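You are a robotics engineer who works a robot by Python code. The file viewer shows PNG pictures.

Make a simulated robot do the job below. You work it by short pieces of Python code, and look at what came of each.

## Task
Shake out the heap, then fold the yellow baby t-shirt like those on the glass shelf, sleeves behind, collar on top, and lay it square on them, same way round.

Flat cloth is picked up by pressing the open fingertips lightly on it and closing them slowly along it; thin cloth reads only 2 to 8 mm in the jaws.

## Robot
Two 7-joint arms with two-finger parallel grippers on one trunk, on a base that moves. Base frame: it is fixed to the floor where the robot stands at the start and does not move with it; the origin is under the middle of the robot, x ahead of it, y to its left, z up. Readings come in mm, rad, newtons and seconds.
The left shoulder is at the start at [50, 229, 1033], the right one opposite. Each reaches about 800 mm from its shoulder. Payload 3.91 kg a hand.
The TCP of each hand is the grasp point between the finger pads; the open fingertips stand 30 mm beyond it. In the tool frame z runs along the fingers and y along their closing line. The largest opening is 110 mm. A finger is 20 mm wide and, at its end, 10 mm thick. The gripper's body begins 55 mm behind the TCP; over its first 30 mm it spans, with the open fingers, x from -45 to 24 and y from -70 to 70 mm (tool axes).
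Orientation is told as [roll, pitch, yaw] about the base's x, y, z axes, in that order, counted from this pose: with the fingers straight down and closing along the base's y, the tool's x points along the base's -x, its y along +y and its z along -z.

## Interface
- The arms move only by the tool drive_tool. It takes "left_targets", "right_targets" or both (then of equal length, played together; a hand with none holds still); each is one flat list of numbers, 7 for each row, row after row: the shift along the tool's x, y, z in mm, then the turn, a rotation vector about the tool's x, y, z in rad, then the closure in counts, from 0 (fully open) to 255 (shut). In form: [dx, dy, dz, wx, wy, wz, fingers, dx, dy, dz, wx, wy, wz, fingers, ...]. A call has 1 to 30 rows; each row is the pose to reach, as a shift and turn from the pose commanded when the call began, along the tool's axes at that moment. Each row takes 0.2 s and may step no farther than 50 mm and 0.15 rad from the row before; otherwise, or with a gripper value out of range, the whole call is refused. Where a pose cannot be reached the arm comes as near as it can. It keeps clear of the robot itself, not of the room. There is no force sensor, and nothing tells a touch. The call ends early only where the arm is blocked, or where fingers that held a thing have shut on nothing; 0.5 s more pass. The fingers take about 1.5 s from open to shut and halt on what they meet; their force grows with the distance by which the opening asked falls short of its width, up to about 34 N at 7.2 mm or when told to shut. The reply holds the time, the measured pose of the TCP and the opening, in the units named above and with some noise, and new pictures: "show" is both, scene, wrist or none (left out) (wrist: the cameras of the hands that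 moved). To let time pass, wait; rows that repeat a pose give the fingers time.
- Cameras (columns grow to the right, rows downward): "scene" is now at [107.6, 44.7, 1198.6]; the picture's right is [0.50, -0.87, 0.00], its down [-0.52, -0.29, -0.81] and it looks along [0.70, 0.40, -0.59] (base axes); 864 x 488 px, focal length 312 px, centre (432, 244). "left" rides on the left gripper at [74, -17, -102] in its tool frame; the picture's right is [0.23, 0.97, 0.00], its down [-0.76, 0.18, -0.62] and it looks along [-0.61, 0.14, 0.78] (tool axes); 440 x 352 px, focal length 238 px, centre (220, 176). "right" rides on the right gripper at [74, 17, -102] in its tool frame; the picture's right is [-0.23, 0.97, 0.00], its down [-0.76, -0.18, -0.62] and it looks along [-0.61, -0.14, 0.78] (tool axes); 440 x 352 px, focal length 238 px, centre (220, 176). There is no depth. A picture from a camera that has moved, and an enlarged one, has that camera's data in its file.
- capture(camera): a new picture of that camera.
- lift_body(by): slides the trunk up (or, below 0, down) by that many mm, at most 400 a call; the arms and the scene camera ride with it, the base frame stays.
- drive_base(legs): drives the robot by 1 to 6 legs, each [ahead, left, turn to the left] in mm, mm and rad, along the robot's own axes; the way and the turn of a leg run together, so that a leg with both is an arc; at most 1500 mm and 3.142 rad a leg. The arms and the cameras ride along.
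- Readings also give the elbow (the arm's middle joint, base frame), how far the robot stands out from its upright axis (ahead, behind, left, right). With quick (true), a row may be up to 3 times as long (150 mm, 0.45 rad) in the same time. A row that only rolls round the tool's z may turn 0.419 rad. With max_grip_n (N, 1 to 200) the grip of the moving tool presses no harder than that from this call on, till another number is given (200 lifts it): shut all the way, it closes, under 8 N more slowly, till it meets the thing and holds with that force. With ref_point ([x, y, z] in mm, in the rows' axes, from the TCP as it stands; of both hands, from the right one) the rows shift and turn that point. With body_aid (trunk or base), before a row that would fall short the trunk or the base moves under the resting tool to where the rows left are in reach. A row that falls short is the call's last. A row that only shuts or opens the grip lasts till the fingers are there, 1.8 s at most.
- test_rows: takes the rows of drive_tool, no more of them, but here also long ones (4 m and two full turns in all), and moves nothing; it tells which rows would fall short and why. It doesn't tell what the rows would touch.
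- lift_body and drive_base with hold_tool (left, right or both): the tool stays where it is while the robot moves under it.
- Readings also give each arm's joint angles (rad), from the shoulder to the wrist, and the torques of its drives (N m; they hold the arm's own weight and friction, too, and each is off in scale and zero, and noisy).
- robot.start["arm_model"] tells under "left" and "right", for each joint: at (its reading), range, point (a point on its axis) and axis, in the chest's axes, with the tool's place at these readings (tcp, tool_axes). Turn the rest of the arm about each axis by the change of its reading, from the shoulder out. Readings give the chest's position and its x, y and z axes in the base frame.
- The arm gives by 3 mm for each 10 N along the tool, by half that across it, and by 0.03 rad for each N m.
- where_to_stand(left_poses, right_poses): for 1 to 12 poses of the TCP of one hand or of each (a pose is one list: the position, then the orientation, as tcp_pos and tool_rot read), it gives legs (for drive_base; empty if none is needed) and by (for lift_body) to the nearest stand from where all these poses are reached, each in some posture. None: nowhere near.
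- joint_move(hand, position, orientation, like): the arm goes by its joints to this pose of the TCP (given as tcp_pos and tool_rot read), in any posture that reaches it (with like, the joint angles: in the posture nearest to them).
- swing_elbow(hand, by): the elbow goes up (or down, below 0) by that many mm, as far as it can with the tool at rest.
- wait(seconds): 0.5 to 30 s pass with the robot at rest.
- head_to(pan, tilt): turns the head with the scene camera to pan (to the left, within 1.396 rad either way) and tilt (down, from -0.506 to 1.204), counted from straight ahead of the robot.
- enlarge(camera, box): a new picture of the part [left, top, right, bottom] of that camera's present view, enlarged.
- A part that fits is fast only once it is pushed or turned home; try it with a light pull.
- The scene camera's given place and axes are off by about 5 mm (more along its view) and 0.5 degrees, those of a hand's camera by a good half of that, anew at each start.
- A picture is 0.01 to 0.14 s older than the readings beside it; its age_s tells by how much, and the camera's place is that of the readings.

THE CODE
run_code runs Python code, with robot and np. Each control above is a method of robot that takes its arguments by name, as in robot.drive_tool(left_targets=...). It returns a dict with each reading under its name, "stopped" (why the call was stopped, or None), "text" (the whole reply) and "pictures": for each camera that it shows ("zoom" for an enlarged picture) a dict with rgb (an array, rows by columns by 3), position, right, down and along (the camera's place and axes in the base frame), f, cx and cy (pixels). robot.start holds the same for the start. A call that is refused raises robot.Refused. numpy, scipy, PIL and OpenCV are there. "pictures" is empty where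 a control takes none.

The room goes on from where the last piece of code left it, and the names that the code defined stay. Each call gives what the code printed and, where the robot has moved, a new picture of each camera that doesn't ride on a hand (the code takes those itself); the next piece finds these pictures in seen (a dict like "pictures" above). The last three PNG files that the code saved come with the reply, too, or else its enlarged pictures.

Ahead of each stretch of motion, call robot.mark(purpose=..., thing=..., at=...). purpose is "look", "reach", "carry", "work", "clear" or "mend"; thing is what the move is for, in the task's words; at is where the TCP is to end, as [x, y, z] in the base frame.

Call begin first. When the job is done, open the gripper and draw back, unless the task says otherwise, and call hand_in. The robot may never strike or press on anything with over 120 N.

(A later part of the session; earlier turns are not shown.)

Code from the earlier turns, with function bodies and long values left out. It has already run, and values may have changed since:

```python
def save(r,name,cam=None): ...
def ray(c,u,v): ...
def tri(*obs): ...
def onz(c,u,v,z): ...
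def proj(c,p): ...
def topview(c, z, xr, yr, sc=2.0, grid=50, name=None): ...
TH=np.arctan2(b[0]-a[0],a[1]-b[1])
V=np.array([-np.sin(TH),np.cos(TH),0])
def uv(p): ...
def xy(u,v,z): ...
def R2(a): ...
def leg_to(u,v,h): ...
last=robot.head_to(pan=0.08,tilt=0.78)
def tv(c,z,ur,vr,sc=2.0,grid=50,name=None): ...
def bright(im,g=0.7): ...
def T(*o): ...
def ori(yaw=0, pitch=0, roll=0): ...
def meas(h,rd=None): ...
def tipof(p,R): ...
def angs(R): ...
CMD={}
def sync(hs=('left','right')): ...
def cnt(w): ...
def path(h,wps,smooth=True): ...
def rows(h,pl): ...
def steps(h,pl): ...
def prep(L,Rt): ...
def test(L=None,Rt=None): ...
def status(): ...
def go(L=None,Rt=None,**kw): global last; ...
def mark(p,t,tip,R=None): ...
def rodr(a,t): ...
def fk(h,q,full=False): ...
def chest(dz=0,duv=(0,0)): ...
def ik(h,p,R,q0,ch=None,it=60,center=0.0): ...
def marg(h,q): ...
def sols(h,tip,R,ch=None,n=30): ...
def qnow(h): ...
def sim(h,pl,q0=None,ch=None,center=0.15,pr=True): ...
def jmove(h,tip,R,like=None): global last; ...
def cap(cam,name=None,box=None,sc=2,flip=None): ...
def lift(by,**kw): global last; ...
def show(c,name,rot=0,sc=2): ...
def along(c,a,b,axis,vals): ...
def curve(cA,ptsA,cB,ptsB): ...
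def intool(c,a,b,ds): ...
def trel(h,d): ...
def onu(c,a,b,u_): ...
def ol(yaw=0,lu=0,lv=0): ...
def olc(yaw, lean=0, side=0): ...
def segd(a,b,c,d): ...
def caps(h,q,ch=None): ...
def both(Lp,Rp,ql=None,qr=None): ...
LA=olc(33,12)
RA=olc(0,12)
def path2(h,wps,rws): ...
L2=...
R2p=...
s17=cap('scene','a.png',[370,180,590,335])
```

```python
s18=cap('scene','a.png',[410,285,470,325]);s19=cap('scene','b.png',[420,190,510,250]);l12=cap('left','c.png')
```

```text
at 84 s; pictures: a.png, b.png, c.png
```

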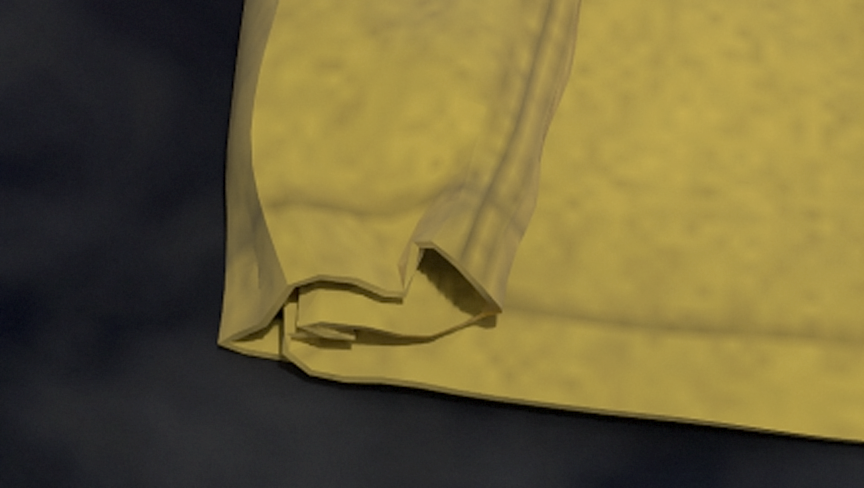

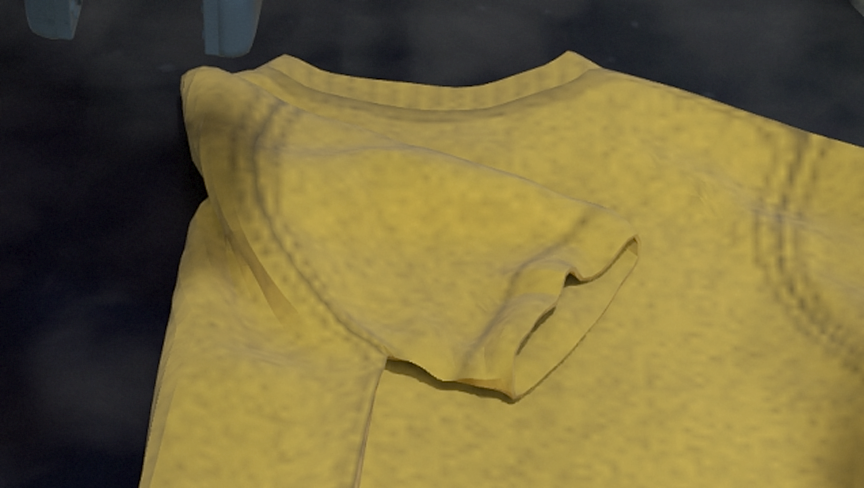

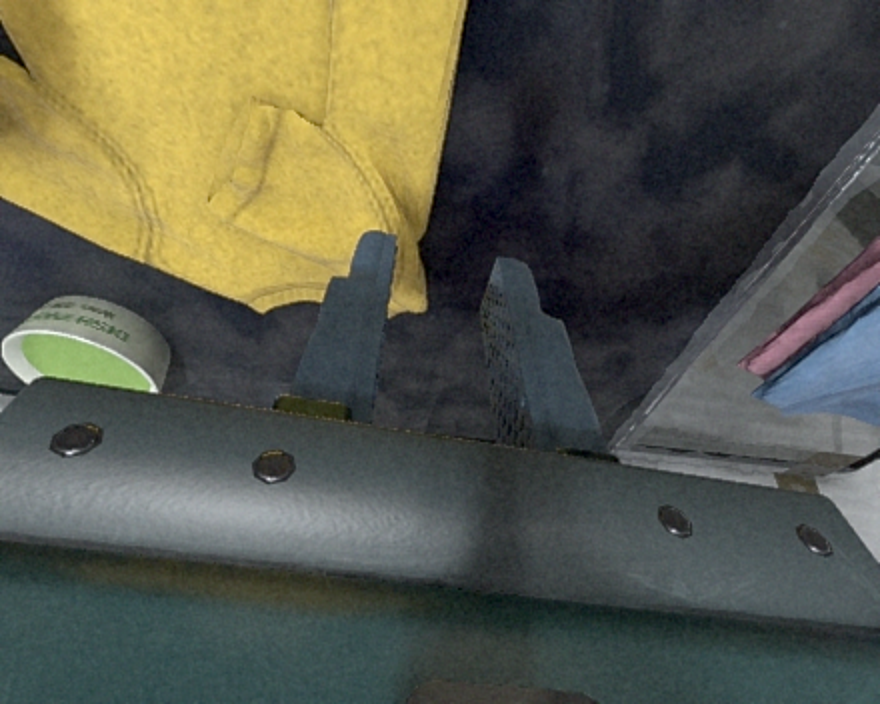

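```python
LB=olc(0,12);RB=olc(-35,12)
Lp=path2('left',[(5,(735,140,865),None,27),(10,(690,25,810),None,26),(13,(687,-6,778),None,26)],[(10,LB),(13,LB)])
Rp=path2('right',[(6,(865,-78,845),None,32),(10,(886,-70,800),None,32),(13,(888,-68,778),None,32)],[(10,RB),(13,RB)])
test(Lp,Rp);both(Lp,Rp)
mark('reach','yellow baby t-shirt, right sleeve and right hem corner',(888,-68,760),RB)
go(Lp,Rp)
r11=cap('right','b.png');l11=cap('left','c.png')
```

```text
{'left': (np.float64(32.5), 0.009), 'right': (np.float64(26.6), 0.003)}
every row is in reach
gaps [93, 83, 63, 56, 56, 55, 53, 57, 65, 71, 73, 66, 61] err 0.0 marg 0.25 [ 1.61 -0.15 -1.85  1.42  1.43 -1.3   1.61] [ 1.58  0.37 -1.86  1.05 -1.63  1.27 -1.81]
left tip [687.4  -4.3 776.9] cmd [687.  -6. 778.] ypr [ -0.3 -12.2   0.3] w 25.7 
   q [1.798, -0.222, -2.059, 1.424, 1.663, -1.093, 1.618] tq [13.36, 2.41, 5.51, -2.4, -0.25, 0.02, -0.01] elb [ 606.2  261.8 1125. ]
right tip [888.9 -68.1 777.5] cmd [888. -68. 778.] ypr [-34.4 -11.9  -0.1] w 31.6 
   q [1.688, 0.319, -2.107, 1.04, -1.417, 1.148, -1.836] tq [15.53, -0.48, 4.07, -1.75, -0.09, -0.06, -0.02] elb [ 610.7 -191.2 1092. ]
t 87.5 chest [ 262.4  118.8 1067.4] stopped None
at 87 s; pictures: scene, b.png, c.png
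```

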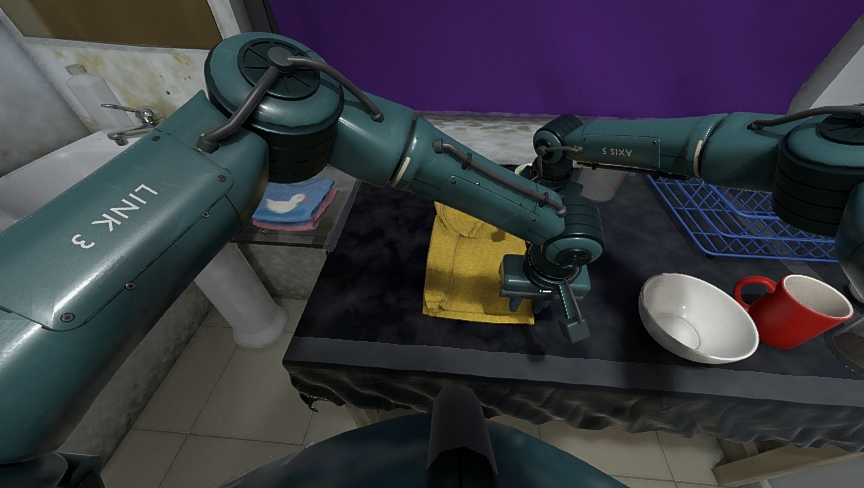

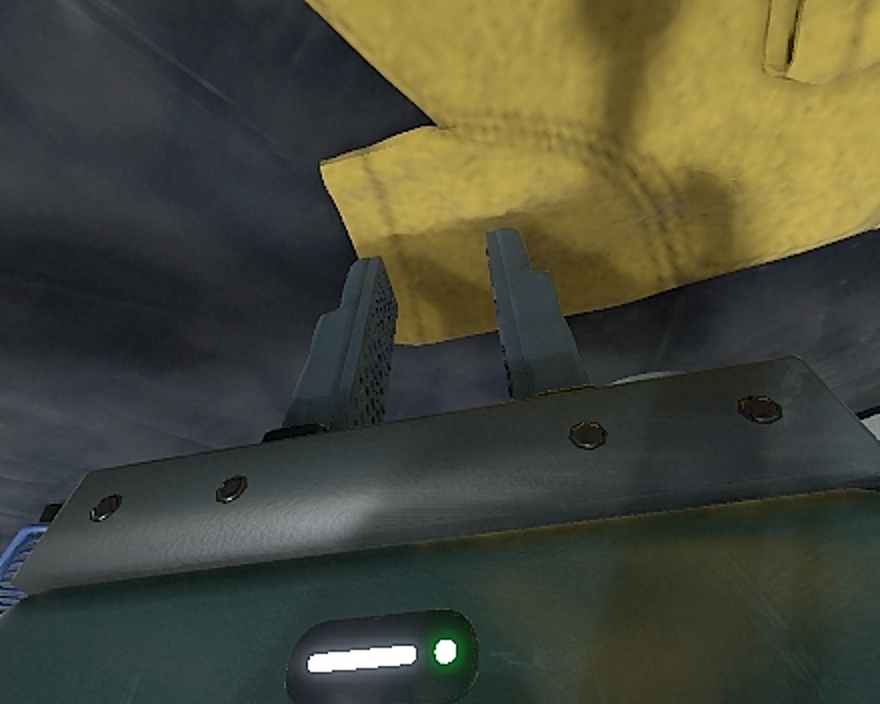

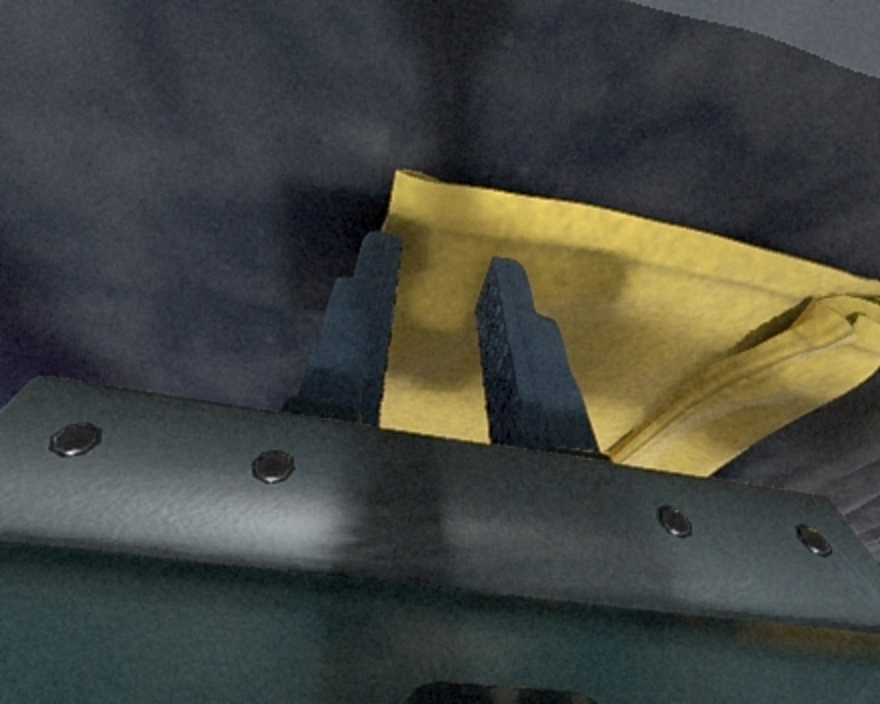

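```python
z=763
print('L hem corner',uv(onz(l11,397/2,170/2,z)),'edge',uv(onz(l11,385/2,228/2,z)))
print('R sl',uv(onz(r11,321/2,163/2,z)),uv(onz(r11,358/2,256/2,z)),'pit',uv(onz(r11,437/2,126/2,z)))
e=uv(onz(l11,385/2,228/2,z));vL=float(e[1]+14.5-1.5);print(vL)
go(path('left',[(2,(686,vL,767),None,None),(4,(686,vL,758.5),None,None)]),path('right',[(2,(888,-67,768),None,None),(4,(888,-67,758.5),None,None)]))
r11=cap('right','b.png',[130,60,310,200]);l11=cap('left','c.png',[130,50,310,190])
```

```text
L hem corner [662.1 -23.8 763. ] edge [683.  -24.6 763. ]
R sl [843.1 -66.4 763. ] [870.1 -86.7 763. ] pit [860.7 -37.  763. ]
-11.600000000000001
left tip [686.1 -10.7 757.8] cmd [686.  -11.6 758.5] ypr [ -0.2 -12.2   0.3] w 25.7 
   q [1.719, -0.236, -2.047, 1.386, 1.595, -1.112, 1.628] tq [12.37, 0.89, 4.92, -2.46, -0.18, -0.06, -0.08] elb [ 608.1  257.  1103.1]
right tip [888.9 -66.5 757.8] cmd [888.  -67.  758.5] ypr [-34.4 -11.9  -0.1] w 31.6 
   q [1.648, 0.304, -2.114, 1.014, -1.429, 1.119, -1.834] tq [14.61, -0.83, 4.0, -2.05, -0.17, -0.16, -0.01] elb [ 612.6 -187.6 1081.1]
t 88.7 chest [ 262.2  118.9 1068.3] stopped None
at 89 s; pictures: scene, b.png, c.png
```

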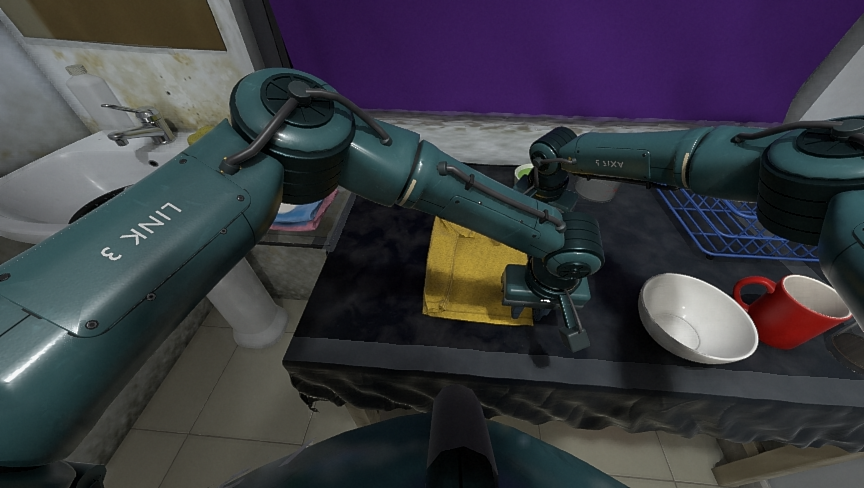

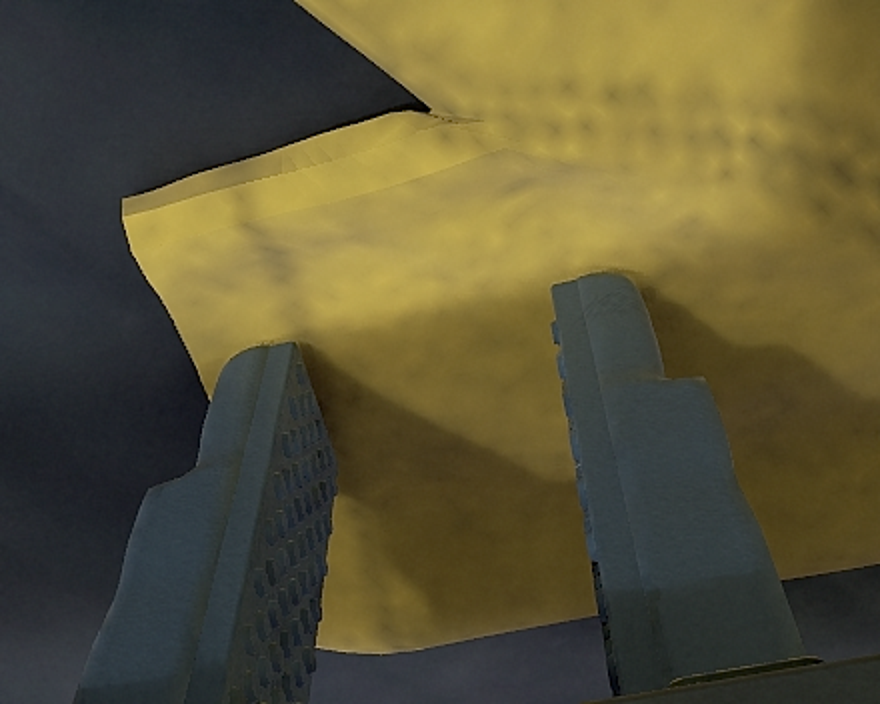

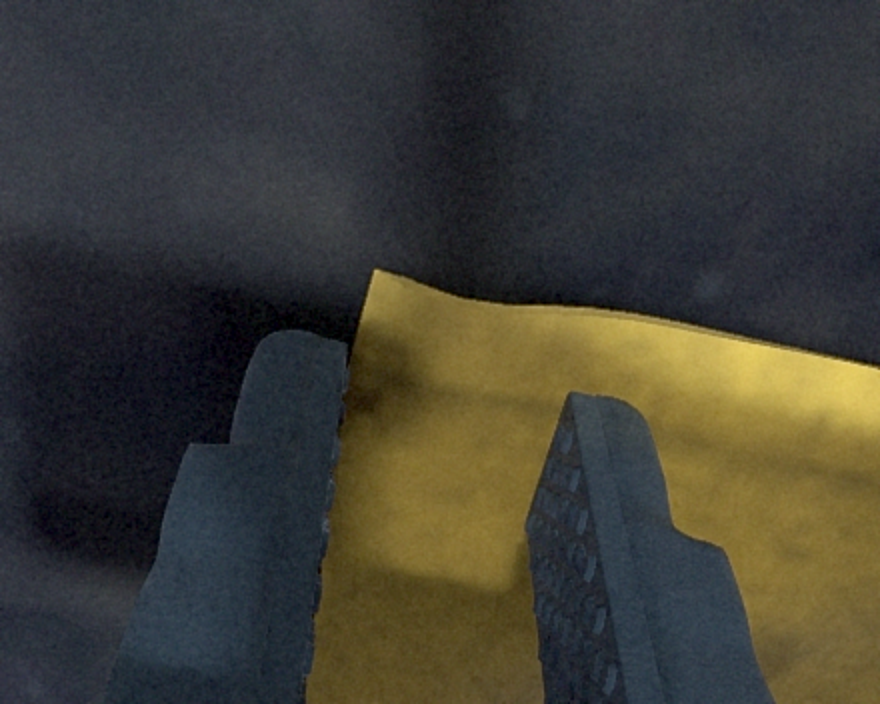

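```python
go(path('left',[(1,(686,vL,757.5),None,26),(7,(686,vL+9,757.5),None,0),(9,None,None,0)],smooth=False),path('right',[(1,(888,-67,758),None,32),(7,(894,-58,758),None,0),(9,None,None,0)],smooth=False))
r11=cap('right','b.png',[130,60,310,200]);l11=cap('left','c.png',[130,50,310,190])
```

```text
left tip [686.   -1.6 757.8] cmd [686.   -2.6 757.5] ypr [ -0.2 -12.3   0.5] w 3.5 
   q [1.726, -0.211, -2.053, 1.421, 1.583, -1.107, 1.641] tq [12.14, 1.76, 4.58, -2.14, -0.09, -0.19, -0.08] elb [ 610.1  264.9 1105.1]
right tip [895.3 -57.5 757.9] cmd [894. -58. 758.] ypr [-34.9 -12.   -0.1] w 3.1 
   q [1.632, 0.264, -2.103, 0.955, -1.421, 1.131, -1.845] tq [14.86, -0.03, 3.48, -1.9, -0.11, -0.19, -0.08] elb [ 615.7 -175.2 1076.1]
t 90.6 chest [ 262.   118.8 1068.3] stopped None
at 91 s; pictures: scene, b.png, c.png
```

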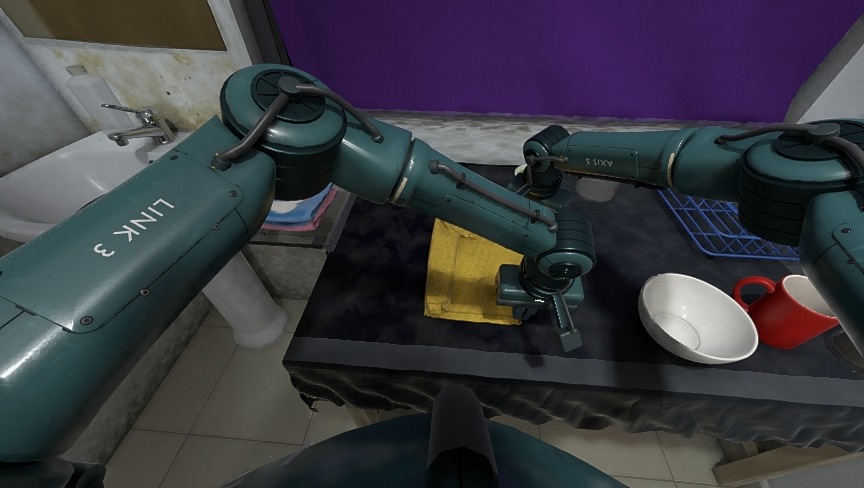

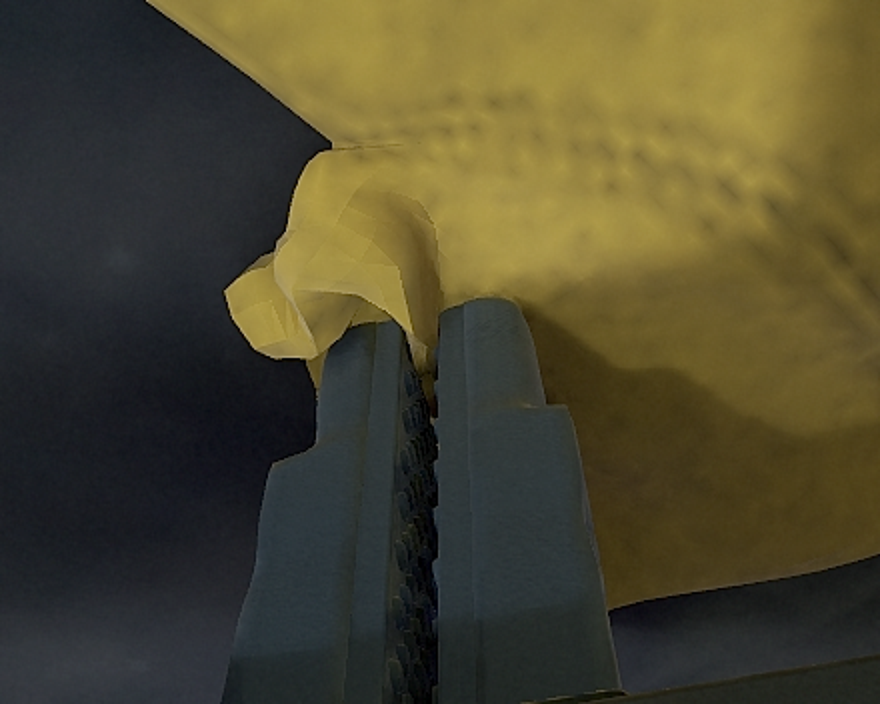

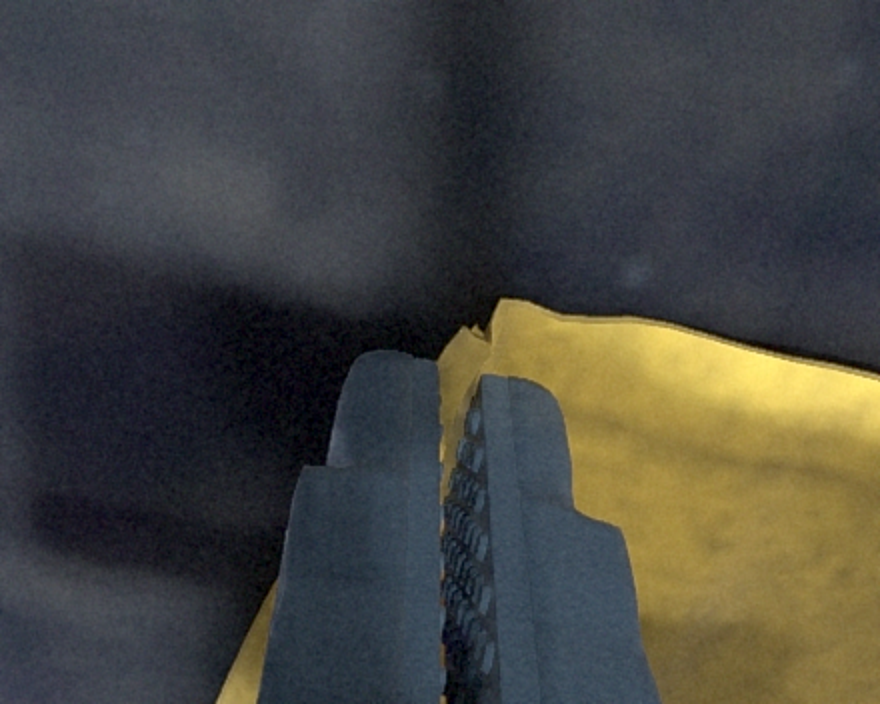

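```python
L2=path2('left',[(2,(686,-1,770),None,0),(5,(686,8,790),None,0),(8,(686,22,799),None,0),(11,(686,37,790),None,0),(14,(686,46,774),None,0)],[(1,LB),(11,olc(0,12,-30)),(14,olc(0,12,-32))])
R2p=path2('right',[(2,(895,-52,780),None,0),(5,(897,-22,816),None,0),(8,(898,14,830),None,0),(11,(898,54,812),None,0),(14,(898,76,782),None,0)],[(1,RB),(14,olc(10,18))])
test(L2,R2p);both(L2,R2p)
```

```text
{'left': (np.float64(8.5), 0.052), 'right': (np.float64(17.0), 0.061)}
every row is in reach
gaps [59, 69, 77, 76, 74, 70, 67, 64, 61, 57, 53, 50, 47, 45] err 0.0 marg 0.22 [ 1.39  0.41 -1.74  1.87  1.11 -0.84  1.67] [ 1.53  0.16 -1.79  1.01 -1.69  1.12 -2.41]
at 91 s; pictures: scene
```

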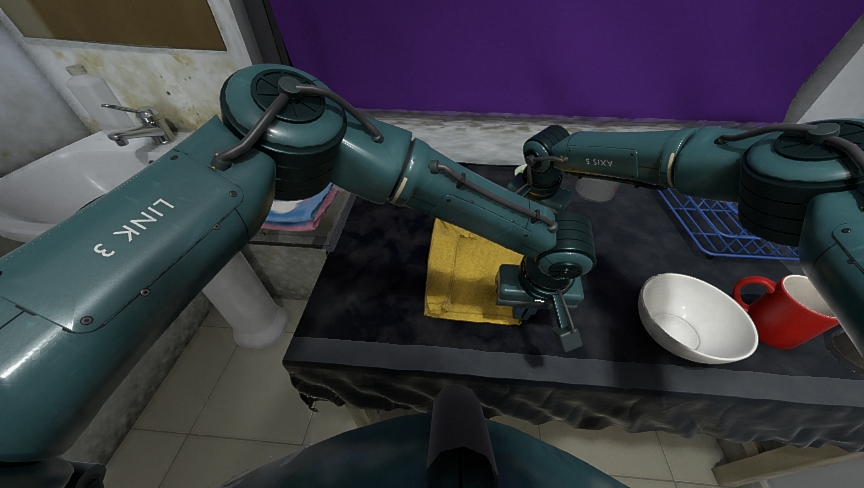

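```python
R2p=path2('right',[(2,(895,-52,780),None,0),(5,(897,-22,816),None,0),(8,(898,14,830),None,0),(11,(898,54,812),None,0),(14,(898,76,782),None,0)],[(1,RB),(14,olc(22,18))])
test(L2,R2p);both(L2,R2p)
mark('work','yellow baby t-shirt, fold right side and sleeve behind',(898,76,782),olc(22,18))
go(L2,R2p)
r11=cap('right','b.png');l11=cap('left','c.png',[140,50,300,180]);s17=cap('scene',None,[370,180,590,335]);_=tv(s17,765,(620,1050),(-100,250),2.2,25,'a.png')
```

```text
{'left': (np.float64(8.5), 0.052), 'right': (np.float64(16.9), 0.077)}
every row is in reach
gaps [59, 69, 77, 73, 70, 67, 63, 60, 56, 53, 50, 49, 49, 49] err 0.0 marg 0.22 [ 1.39  0.41 -1.74  1.87  1.11 -0.84  1.67] [ 1.52  0.19 -1.77  1.01 -1.65  1.09 -2.66]
left tip [686.5  47.8 773.2] cmd [686.  46. 774.] ypr [  6.5 -10.2 -32.5] w 3.5 
   q [1.672, 0.328, -2.047, 1.876, 1.175, -0.586, 1.843] tq [12.84, 0.26, 6.38, -0.97, -0.08, 0.41, -0.07] elb [ 611.5  429.6 1087. ]
right tip [898.7  76.  781.1] cmd [898.  76. 782.] ypr [ 22.1 -18.2   0. ] w 2.7 
   q [1.628, 0.161, -1.984, 1.016, -1.45, 0.974, -2.663] tq [15.04, -0.02, 4.6, -1.22, 0.01, -0.18, -0.13] elb [ 621.  -142.5 1076.1]
t 94.1 chest [ 262.6  118.8 1066.5] stopped None
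at 94 s; pictures: scene, b.png, c.png, a.png
```

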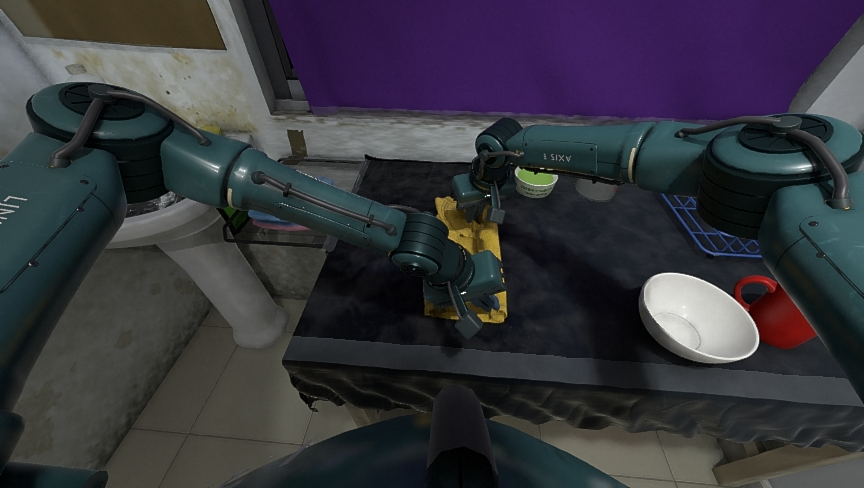

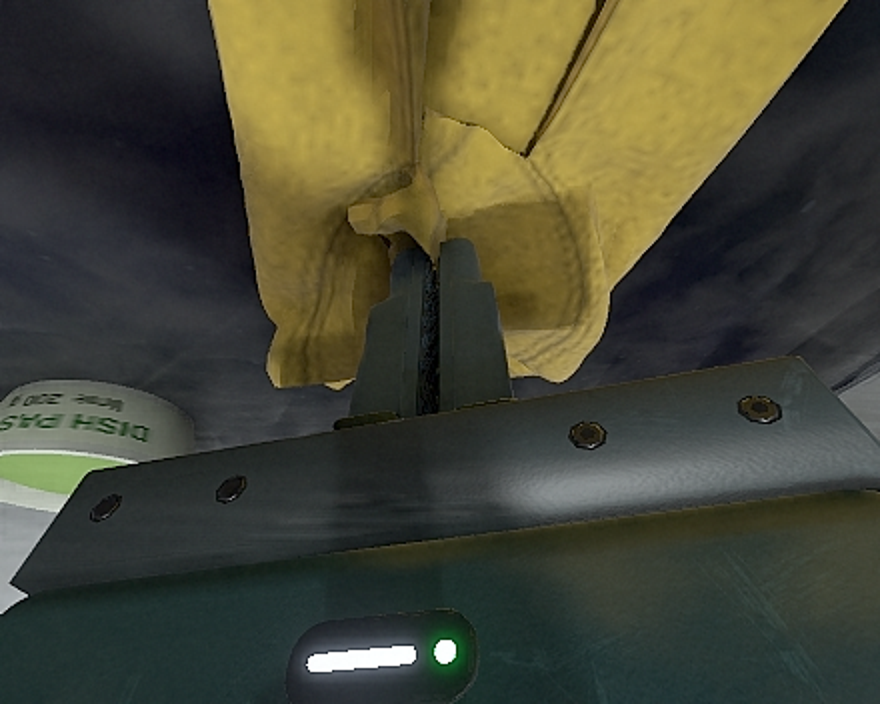

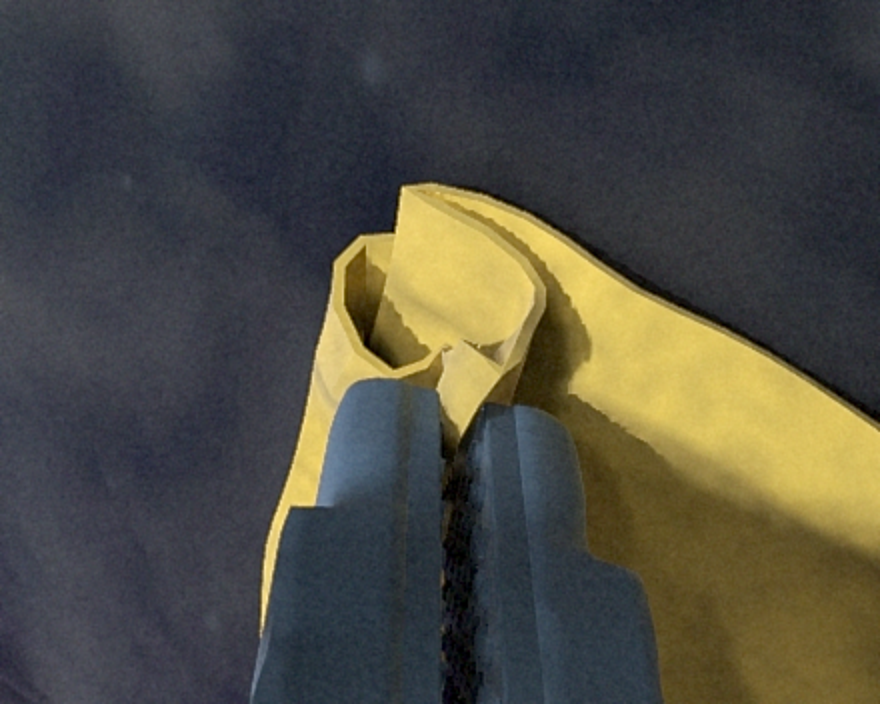

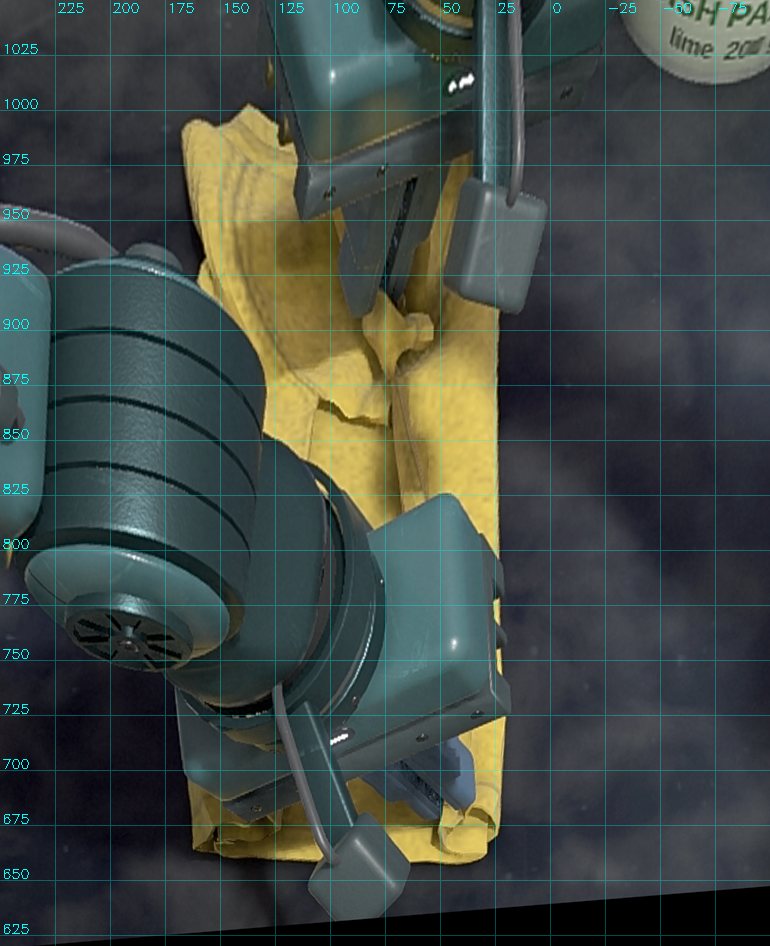

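```python
def oside(lean,lu=0):  # closing along u, camera on +v side; lean>0: fingers toward +v ; lu: fingers toward +u
    return ol(-90,lu,lean)
mark('clear','yellow baby t-shirt, right fold',(640,200,860))
L2=path2('left',[(2,(686,57,772),None,0),(5,(686,60,779),None,20),(7,(686,78,782),None,24),(9,(682,100,810),None,28),(20,(635,195,860),None,32)],[(2,olc(0,12,-32)),(5,olc(0,12,-28)),(8,olc(0,12,-22)),(20,oside(-22))])
R2p=path2('right',[(2,(898,77,782),None,0),(5,(902,87,783),None,26),(8,(911,110,786),None,30),(10,(908,105,820),None,30),(15,(810,-20,870),None,32),(23,(640,-30,865),None,32)],[(9,olc(22,18)),(23,oside(22))])
L2=L2+[L2[-1]]*3
test(L2,R2p);both(L2,R2p)
```

```text
{'left': (np.float64(19.1), 0.132), 'right': (np.float64(43.8), 0.145)}
every row is in reach
gaps [51, 52, 51, 51, 52, 55, 59, 62, 70, 77, 85, 94, 109, 127, 139, 146, 152, 157, 161, 164, 168, 174, 180] err 0.0 marg 0.29 [ 1.65  0.82 -1.67  2.13  1.7  -1.14 -0.29] [ 1.69  1.04 -1.7   2.14 -1.35  1.18 -0.52]
at 94 s; pictures: scene
```

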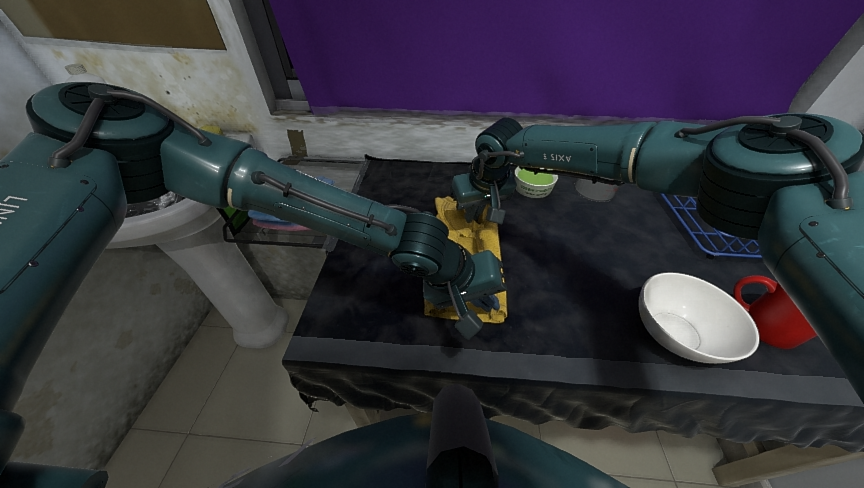

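```python
go(L2,R2p)
s17=cap('scene','a.png',[370,180,590,335]);_=tv(s17,767,(620,1050),(-50,250),2.4,25,'b.png');r13=cap('right','c.png')
```

```text
left tip [635.4 196.  859.4] cmd [635. 195. 860.] ypr [-90.3 -21.8   0.1] w 30.8 
   q [1.92, 0.777, -1.979, 2.133, 1.827, -0.946, -0.34] tq [11.59, -1.34, 5.87, -1.62, 0.01, 0.29, -0.02] elb [ 536.2  550.8 1139.1]
right tip [641.5 -30.5 864.2] cmd [640. -30. 865.] ypr [-89.8  21.7   0.3] w 30.4 
   q [2.063, 0.967, -2.142, 2.138, -1.206, 0.97, -0.595] tq [8.17, -3.03, 5.39, -1.27, 0.35, -0.25, -0.15] elb [ 484.2 -356.5 1147. ]
t 99.3 chest [ 262.6  118.8 1066.8] stopped None
at 99 s; pictures: scene, a.png, b.png, c.png
```

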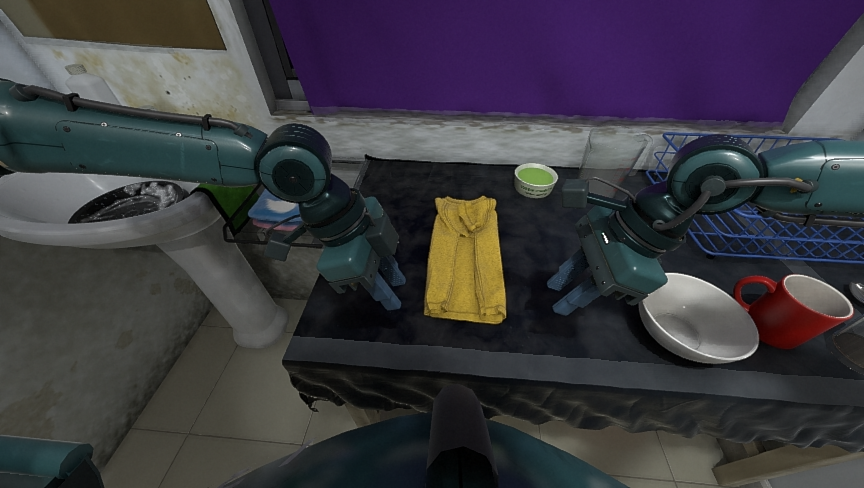

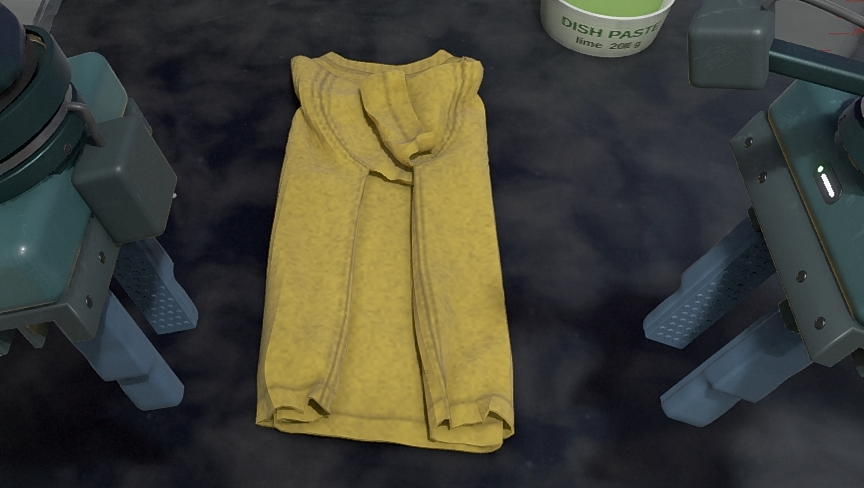

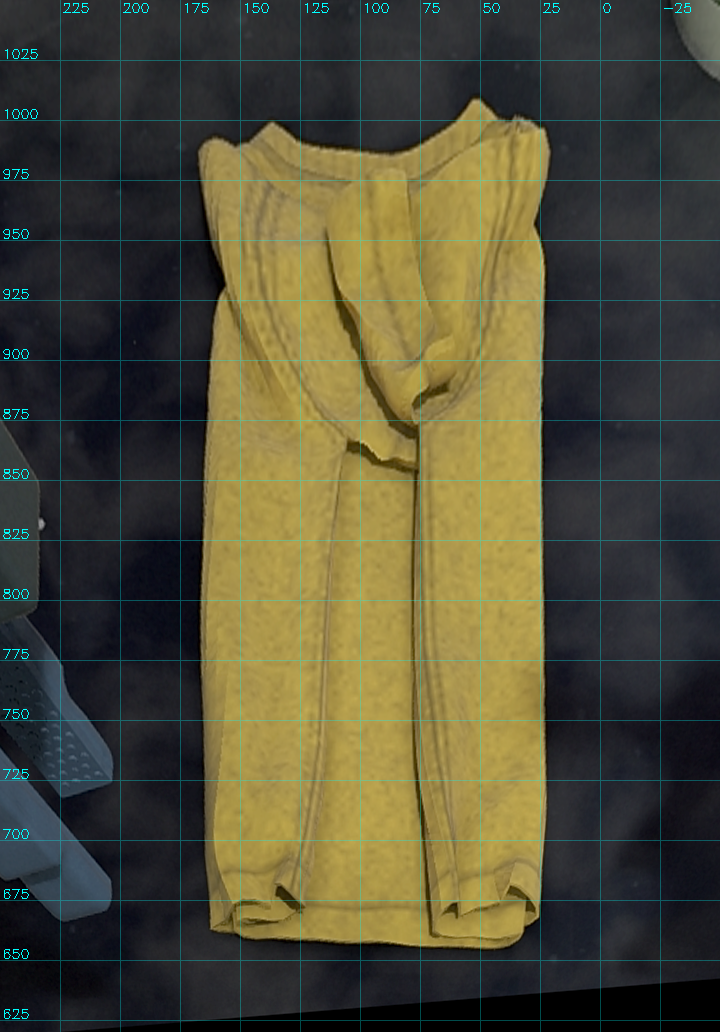

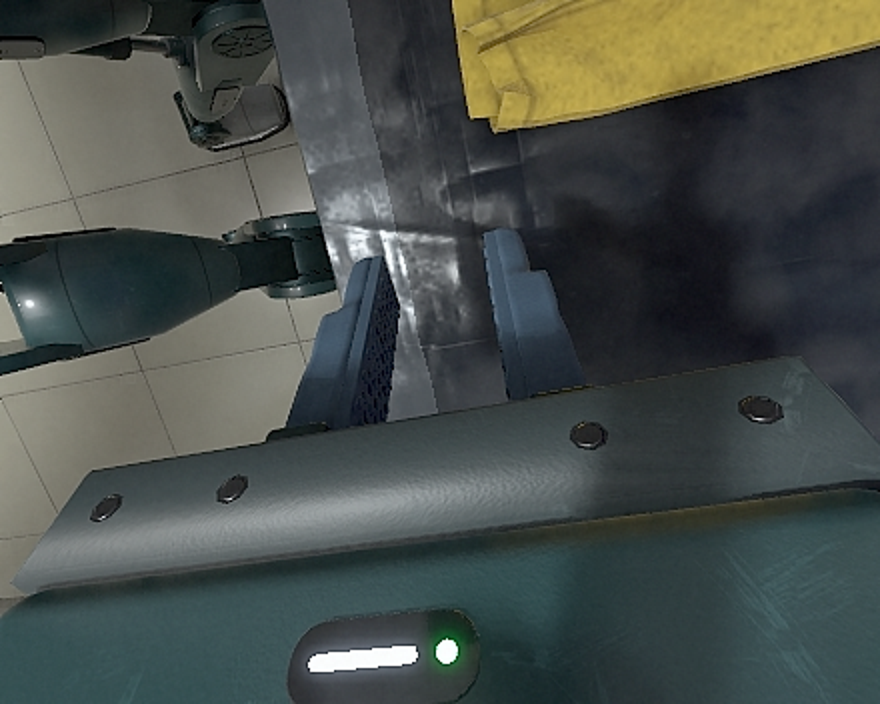

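```python
print('Lknee?',along(r13,0/2,30/2,V,(230,250)),'Ltoe',uv(onz(r13,288/2,110/2,30)))
def base(u,v,h=None,**kw):
    global last
    t0=last['time_s']
    last=robot.drive_base(legs=[leg_to(u,v,TH if h is None else h)],**kw);sync()
    print('dt',last['time_s']-t0,uv([*last['robot x, y, heading'][:2],0]),last['robot x, y, heading'][2],last['stands out']);status()
mark('reach','yellow baby t-shirt, hem corners',(705,196,860),oside(-22))
base(335,108)
```

```text
Lknee? [array([259.6, 230. , 547.5]), array([226.4, 250. , 508.6])] Ltoe [329.4 236.8  30. ]
dt 1.2000000000000028 [333.8 114.3   0. ] 0.253 [430.0, 300.0, 500.0, 540.0]
left tip [707.3 189.2 859.6] cmd [707.3 189.2 859.6] ypr [-90.2 -21.7   0.1] w 30.8 
   q [1.92, 0.775, -1.979, 2.133, 1.826, -0.946, -0.339] tq [11.56, -0.49, 5.94, -1.58, 0.1, 0.27, -0.07] elb [ 606.7  544.3 1139.1]
right tip [713.6 -37.2 863.9] cmd [713.6 -37.2 863.9] ypr [-89.4  21.6   0.2] w 30.4 
   q [2.061, 0.965, -2.142, 2.136, -1.204, 0.972, -0.599] tq [8.97, -1.77, 4.83, -0.77, 0.23, -0.37, -0.09] elb [ 557.7 -363.6 1147.1]
t 100.5 chest [ 334.6  110.9 1066.9] stopped None
at 101 s; pictures: scene
```

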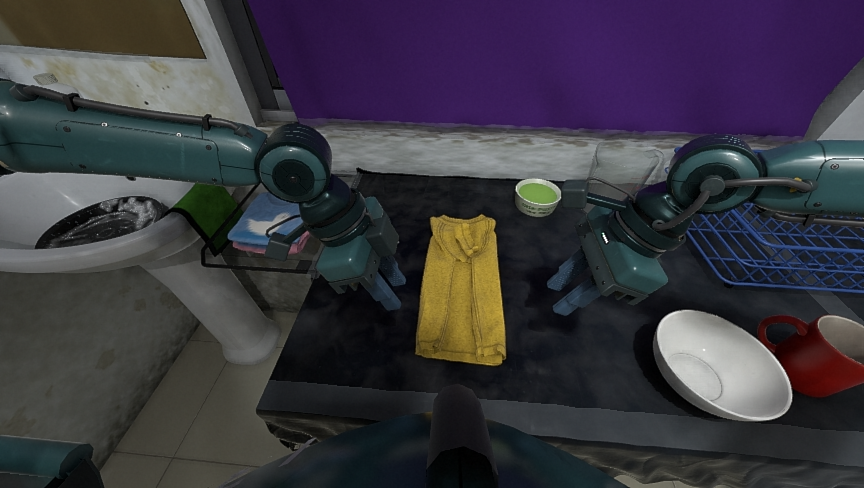

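```python
s20=cap('scene','a.png',[405,320,520,380]);s21=cap('scene','b.png',[410,205,520,275]);s22=cap('scene',None,[340,200,600,380]);_=tv(s22,765,(630,1030),(0,200),2.6,25,'c.png')
```

```text
at 101 s; pictures: a.png, b.png, c.png
```

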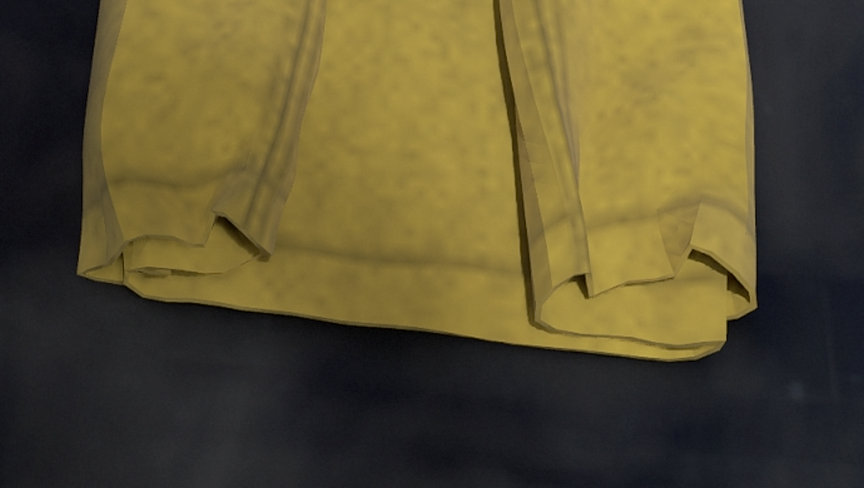

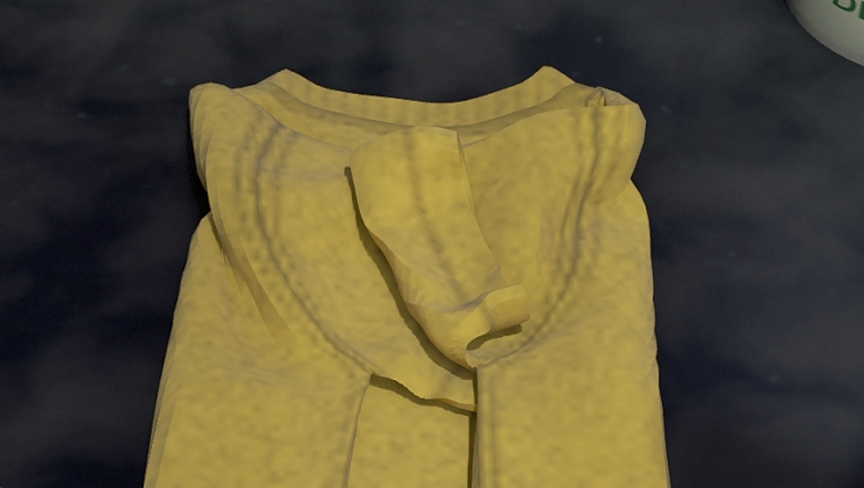

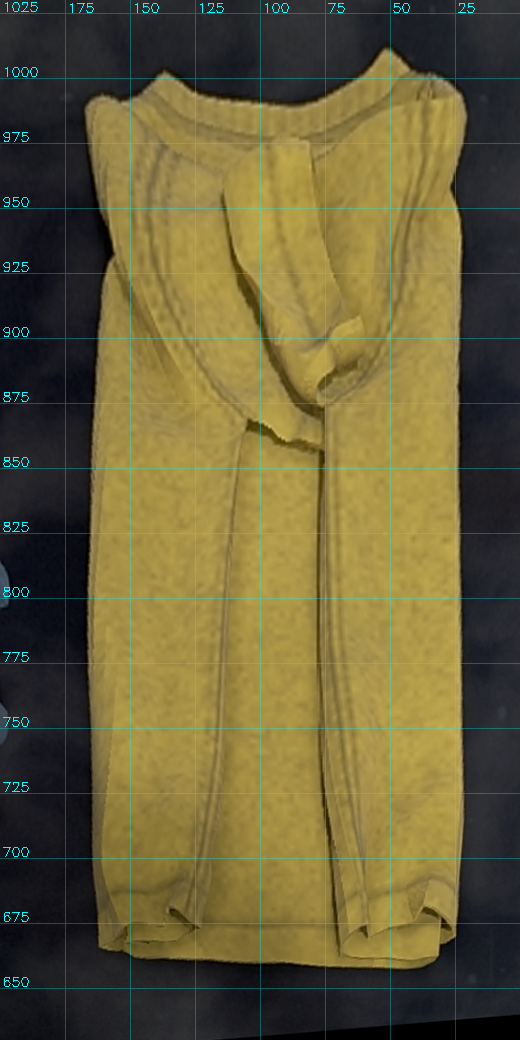

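```python
LH=oside(-22);RH=oside(24)
Lp=path2('left',[(4,(684,152,805),None,34),(7,(678,142,782),None,34)],[(7,LH)])
Rp=path2('right',[(4,(684,30,805),None,34),(7,(677,48,782),None,34)],[(7,RH)])
test(Lp,Rp);ql,qr=both(Lp,Rp)
sv=dict(CMD);CMD['left']=Lp[-1][:2];CMD['right']=Rp[-1][:2]
L2=path2('left',[(10,(835,142,865),None,0),(20,(967,142,792),None,0),(24,(1000,142,792),None,0)],[(20,oside(-22,10)),(24,oside(-22,17))])
R2p=path2('right',[(10,(835,48,865),None,0),(20,(967,48,792),None,0),(24,(1000,48,792),None,0)],[(20,oside(24,10)),(24,oside(24,17))])
both(L2,R2p,ql,qr);CMD.update(sv)
```

```text
{'left': (np.float64(21.7), 0.001), 'right': (np.float64(29.8), 0.006)}
every row is in reach
gaps [147, 119, 97, 81, 70, 62, 58] err 0.0 marg 0.31 [ 1.62  0.64 -1.92  2.15  1.45 -0.9  -0.06] [ 1.65  0.77 -1.96  2.2  -1.66  0.85 -0.17]
gaps [58, 58, 58, 58, 58, 58, 58, 58, 58, 58, 58, 58, 58, 58, 58, 58, 58, 58, 58, 58, 58, 58, 58, 58] err 0.0 marg 0.36 [ 1.42  0.21 -1.56  0.84  1.65 -1.01 -1.05] [ 1.43  0.3  -1.59  0.89 -1.41  0.98 -1.12]
at 101 s; pictures: scene
```

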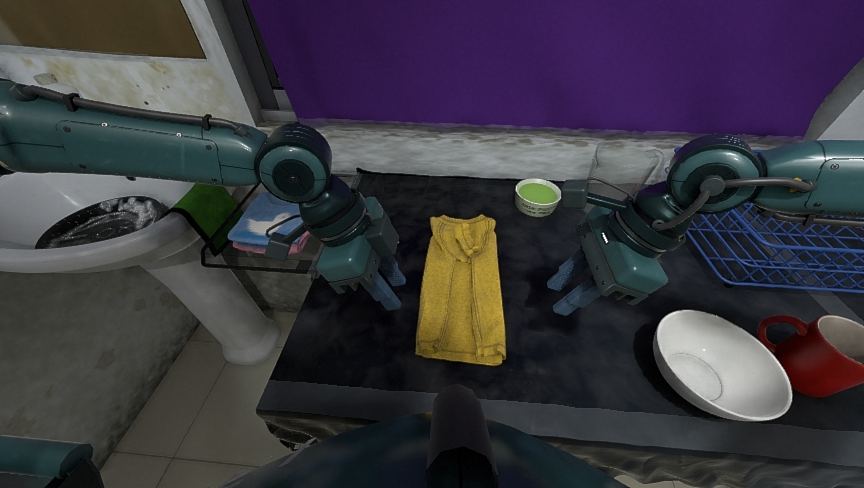

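```python
mark('reach','yellow baby t-shirt, hem corners',(678,142,761),LH)
go(Lp,Rp)
r11=cap('right','b.png');l11=cap('left','c.png');s20=cap('scene','a.png',[390,290,540,385])
```

```text
left tip [678.  141.9 782.1] cmd [678. 142. 782.] ypr [-90.2 -22.1   0.2] w 33.9 
   q [1.773, 0.585, -2.082, 2.152, 1.51, -0.761, -0.044] tq [11.75, 0.42, 5.67, -0.68, 0.07, 0.28, -0.07] elb [ 649.5  497.3 1110.8]
right tip [677.3  48.2 782.2] cmd [677.  48. 782.] ypr [-89.9  23.9   0. ] w 33.1 
   q [1.871, 0.675, -2.218, 2.196, -1.569, 0.654, -0.159] tq [9.49, -1.19, 4.69, 0.5, 0.07, -0.42, -0.07] elb [ 628.8 -299.1 1128.9]
t 102.5 chest [ 334.8  110.9 1066.4] stopped None
at 103 s; pictures: scene, b.png, c.png, a.png
```

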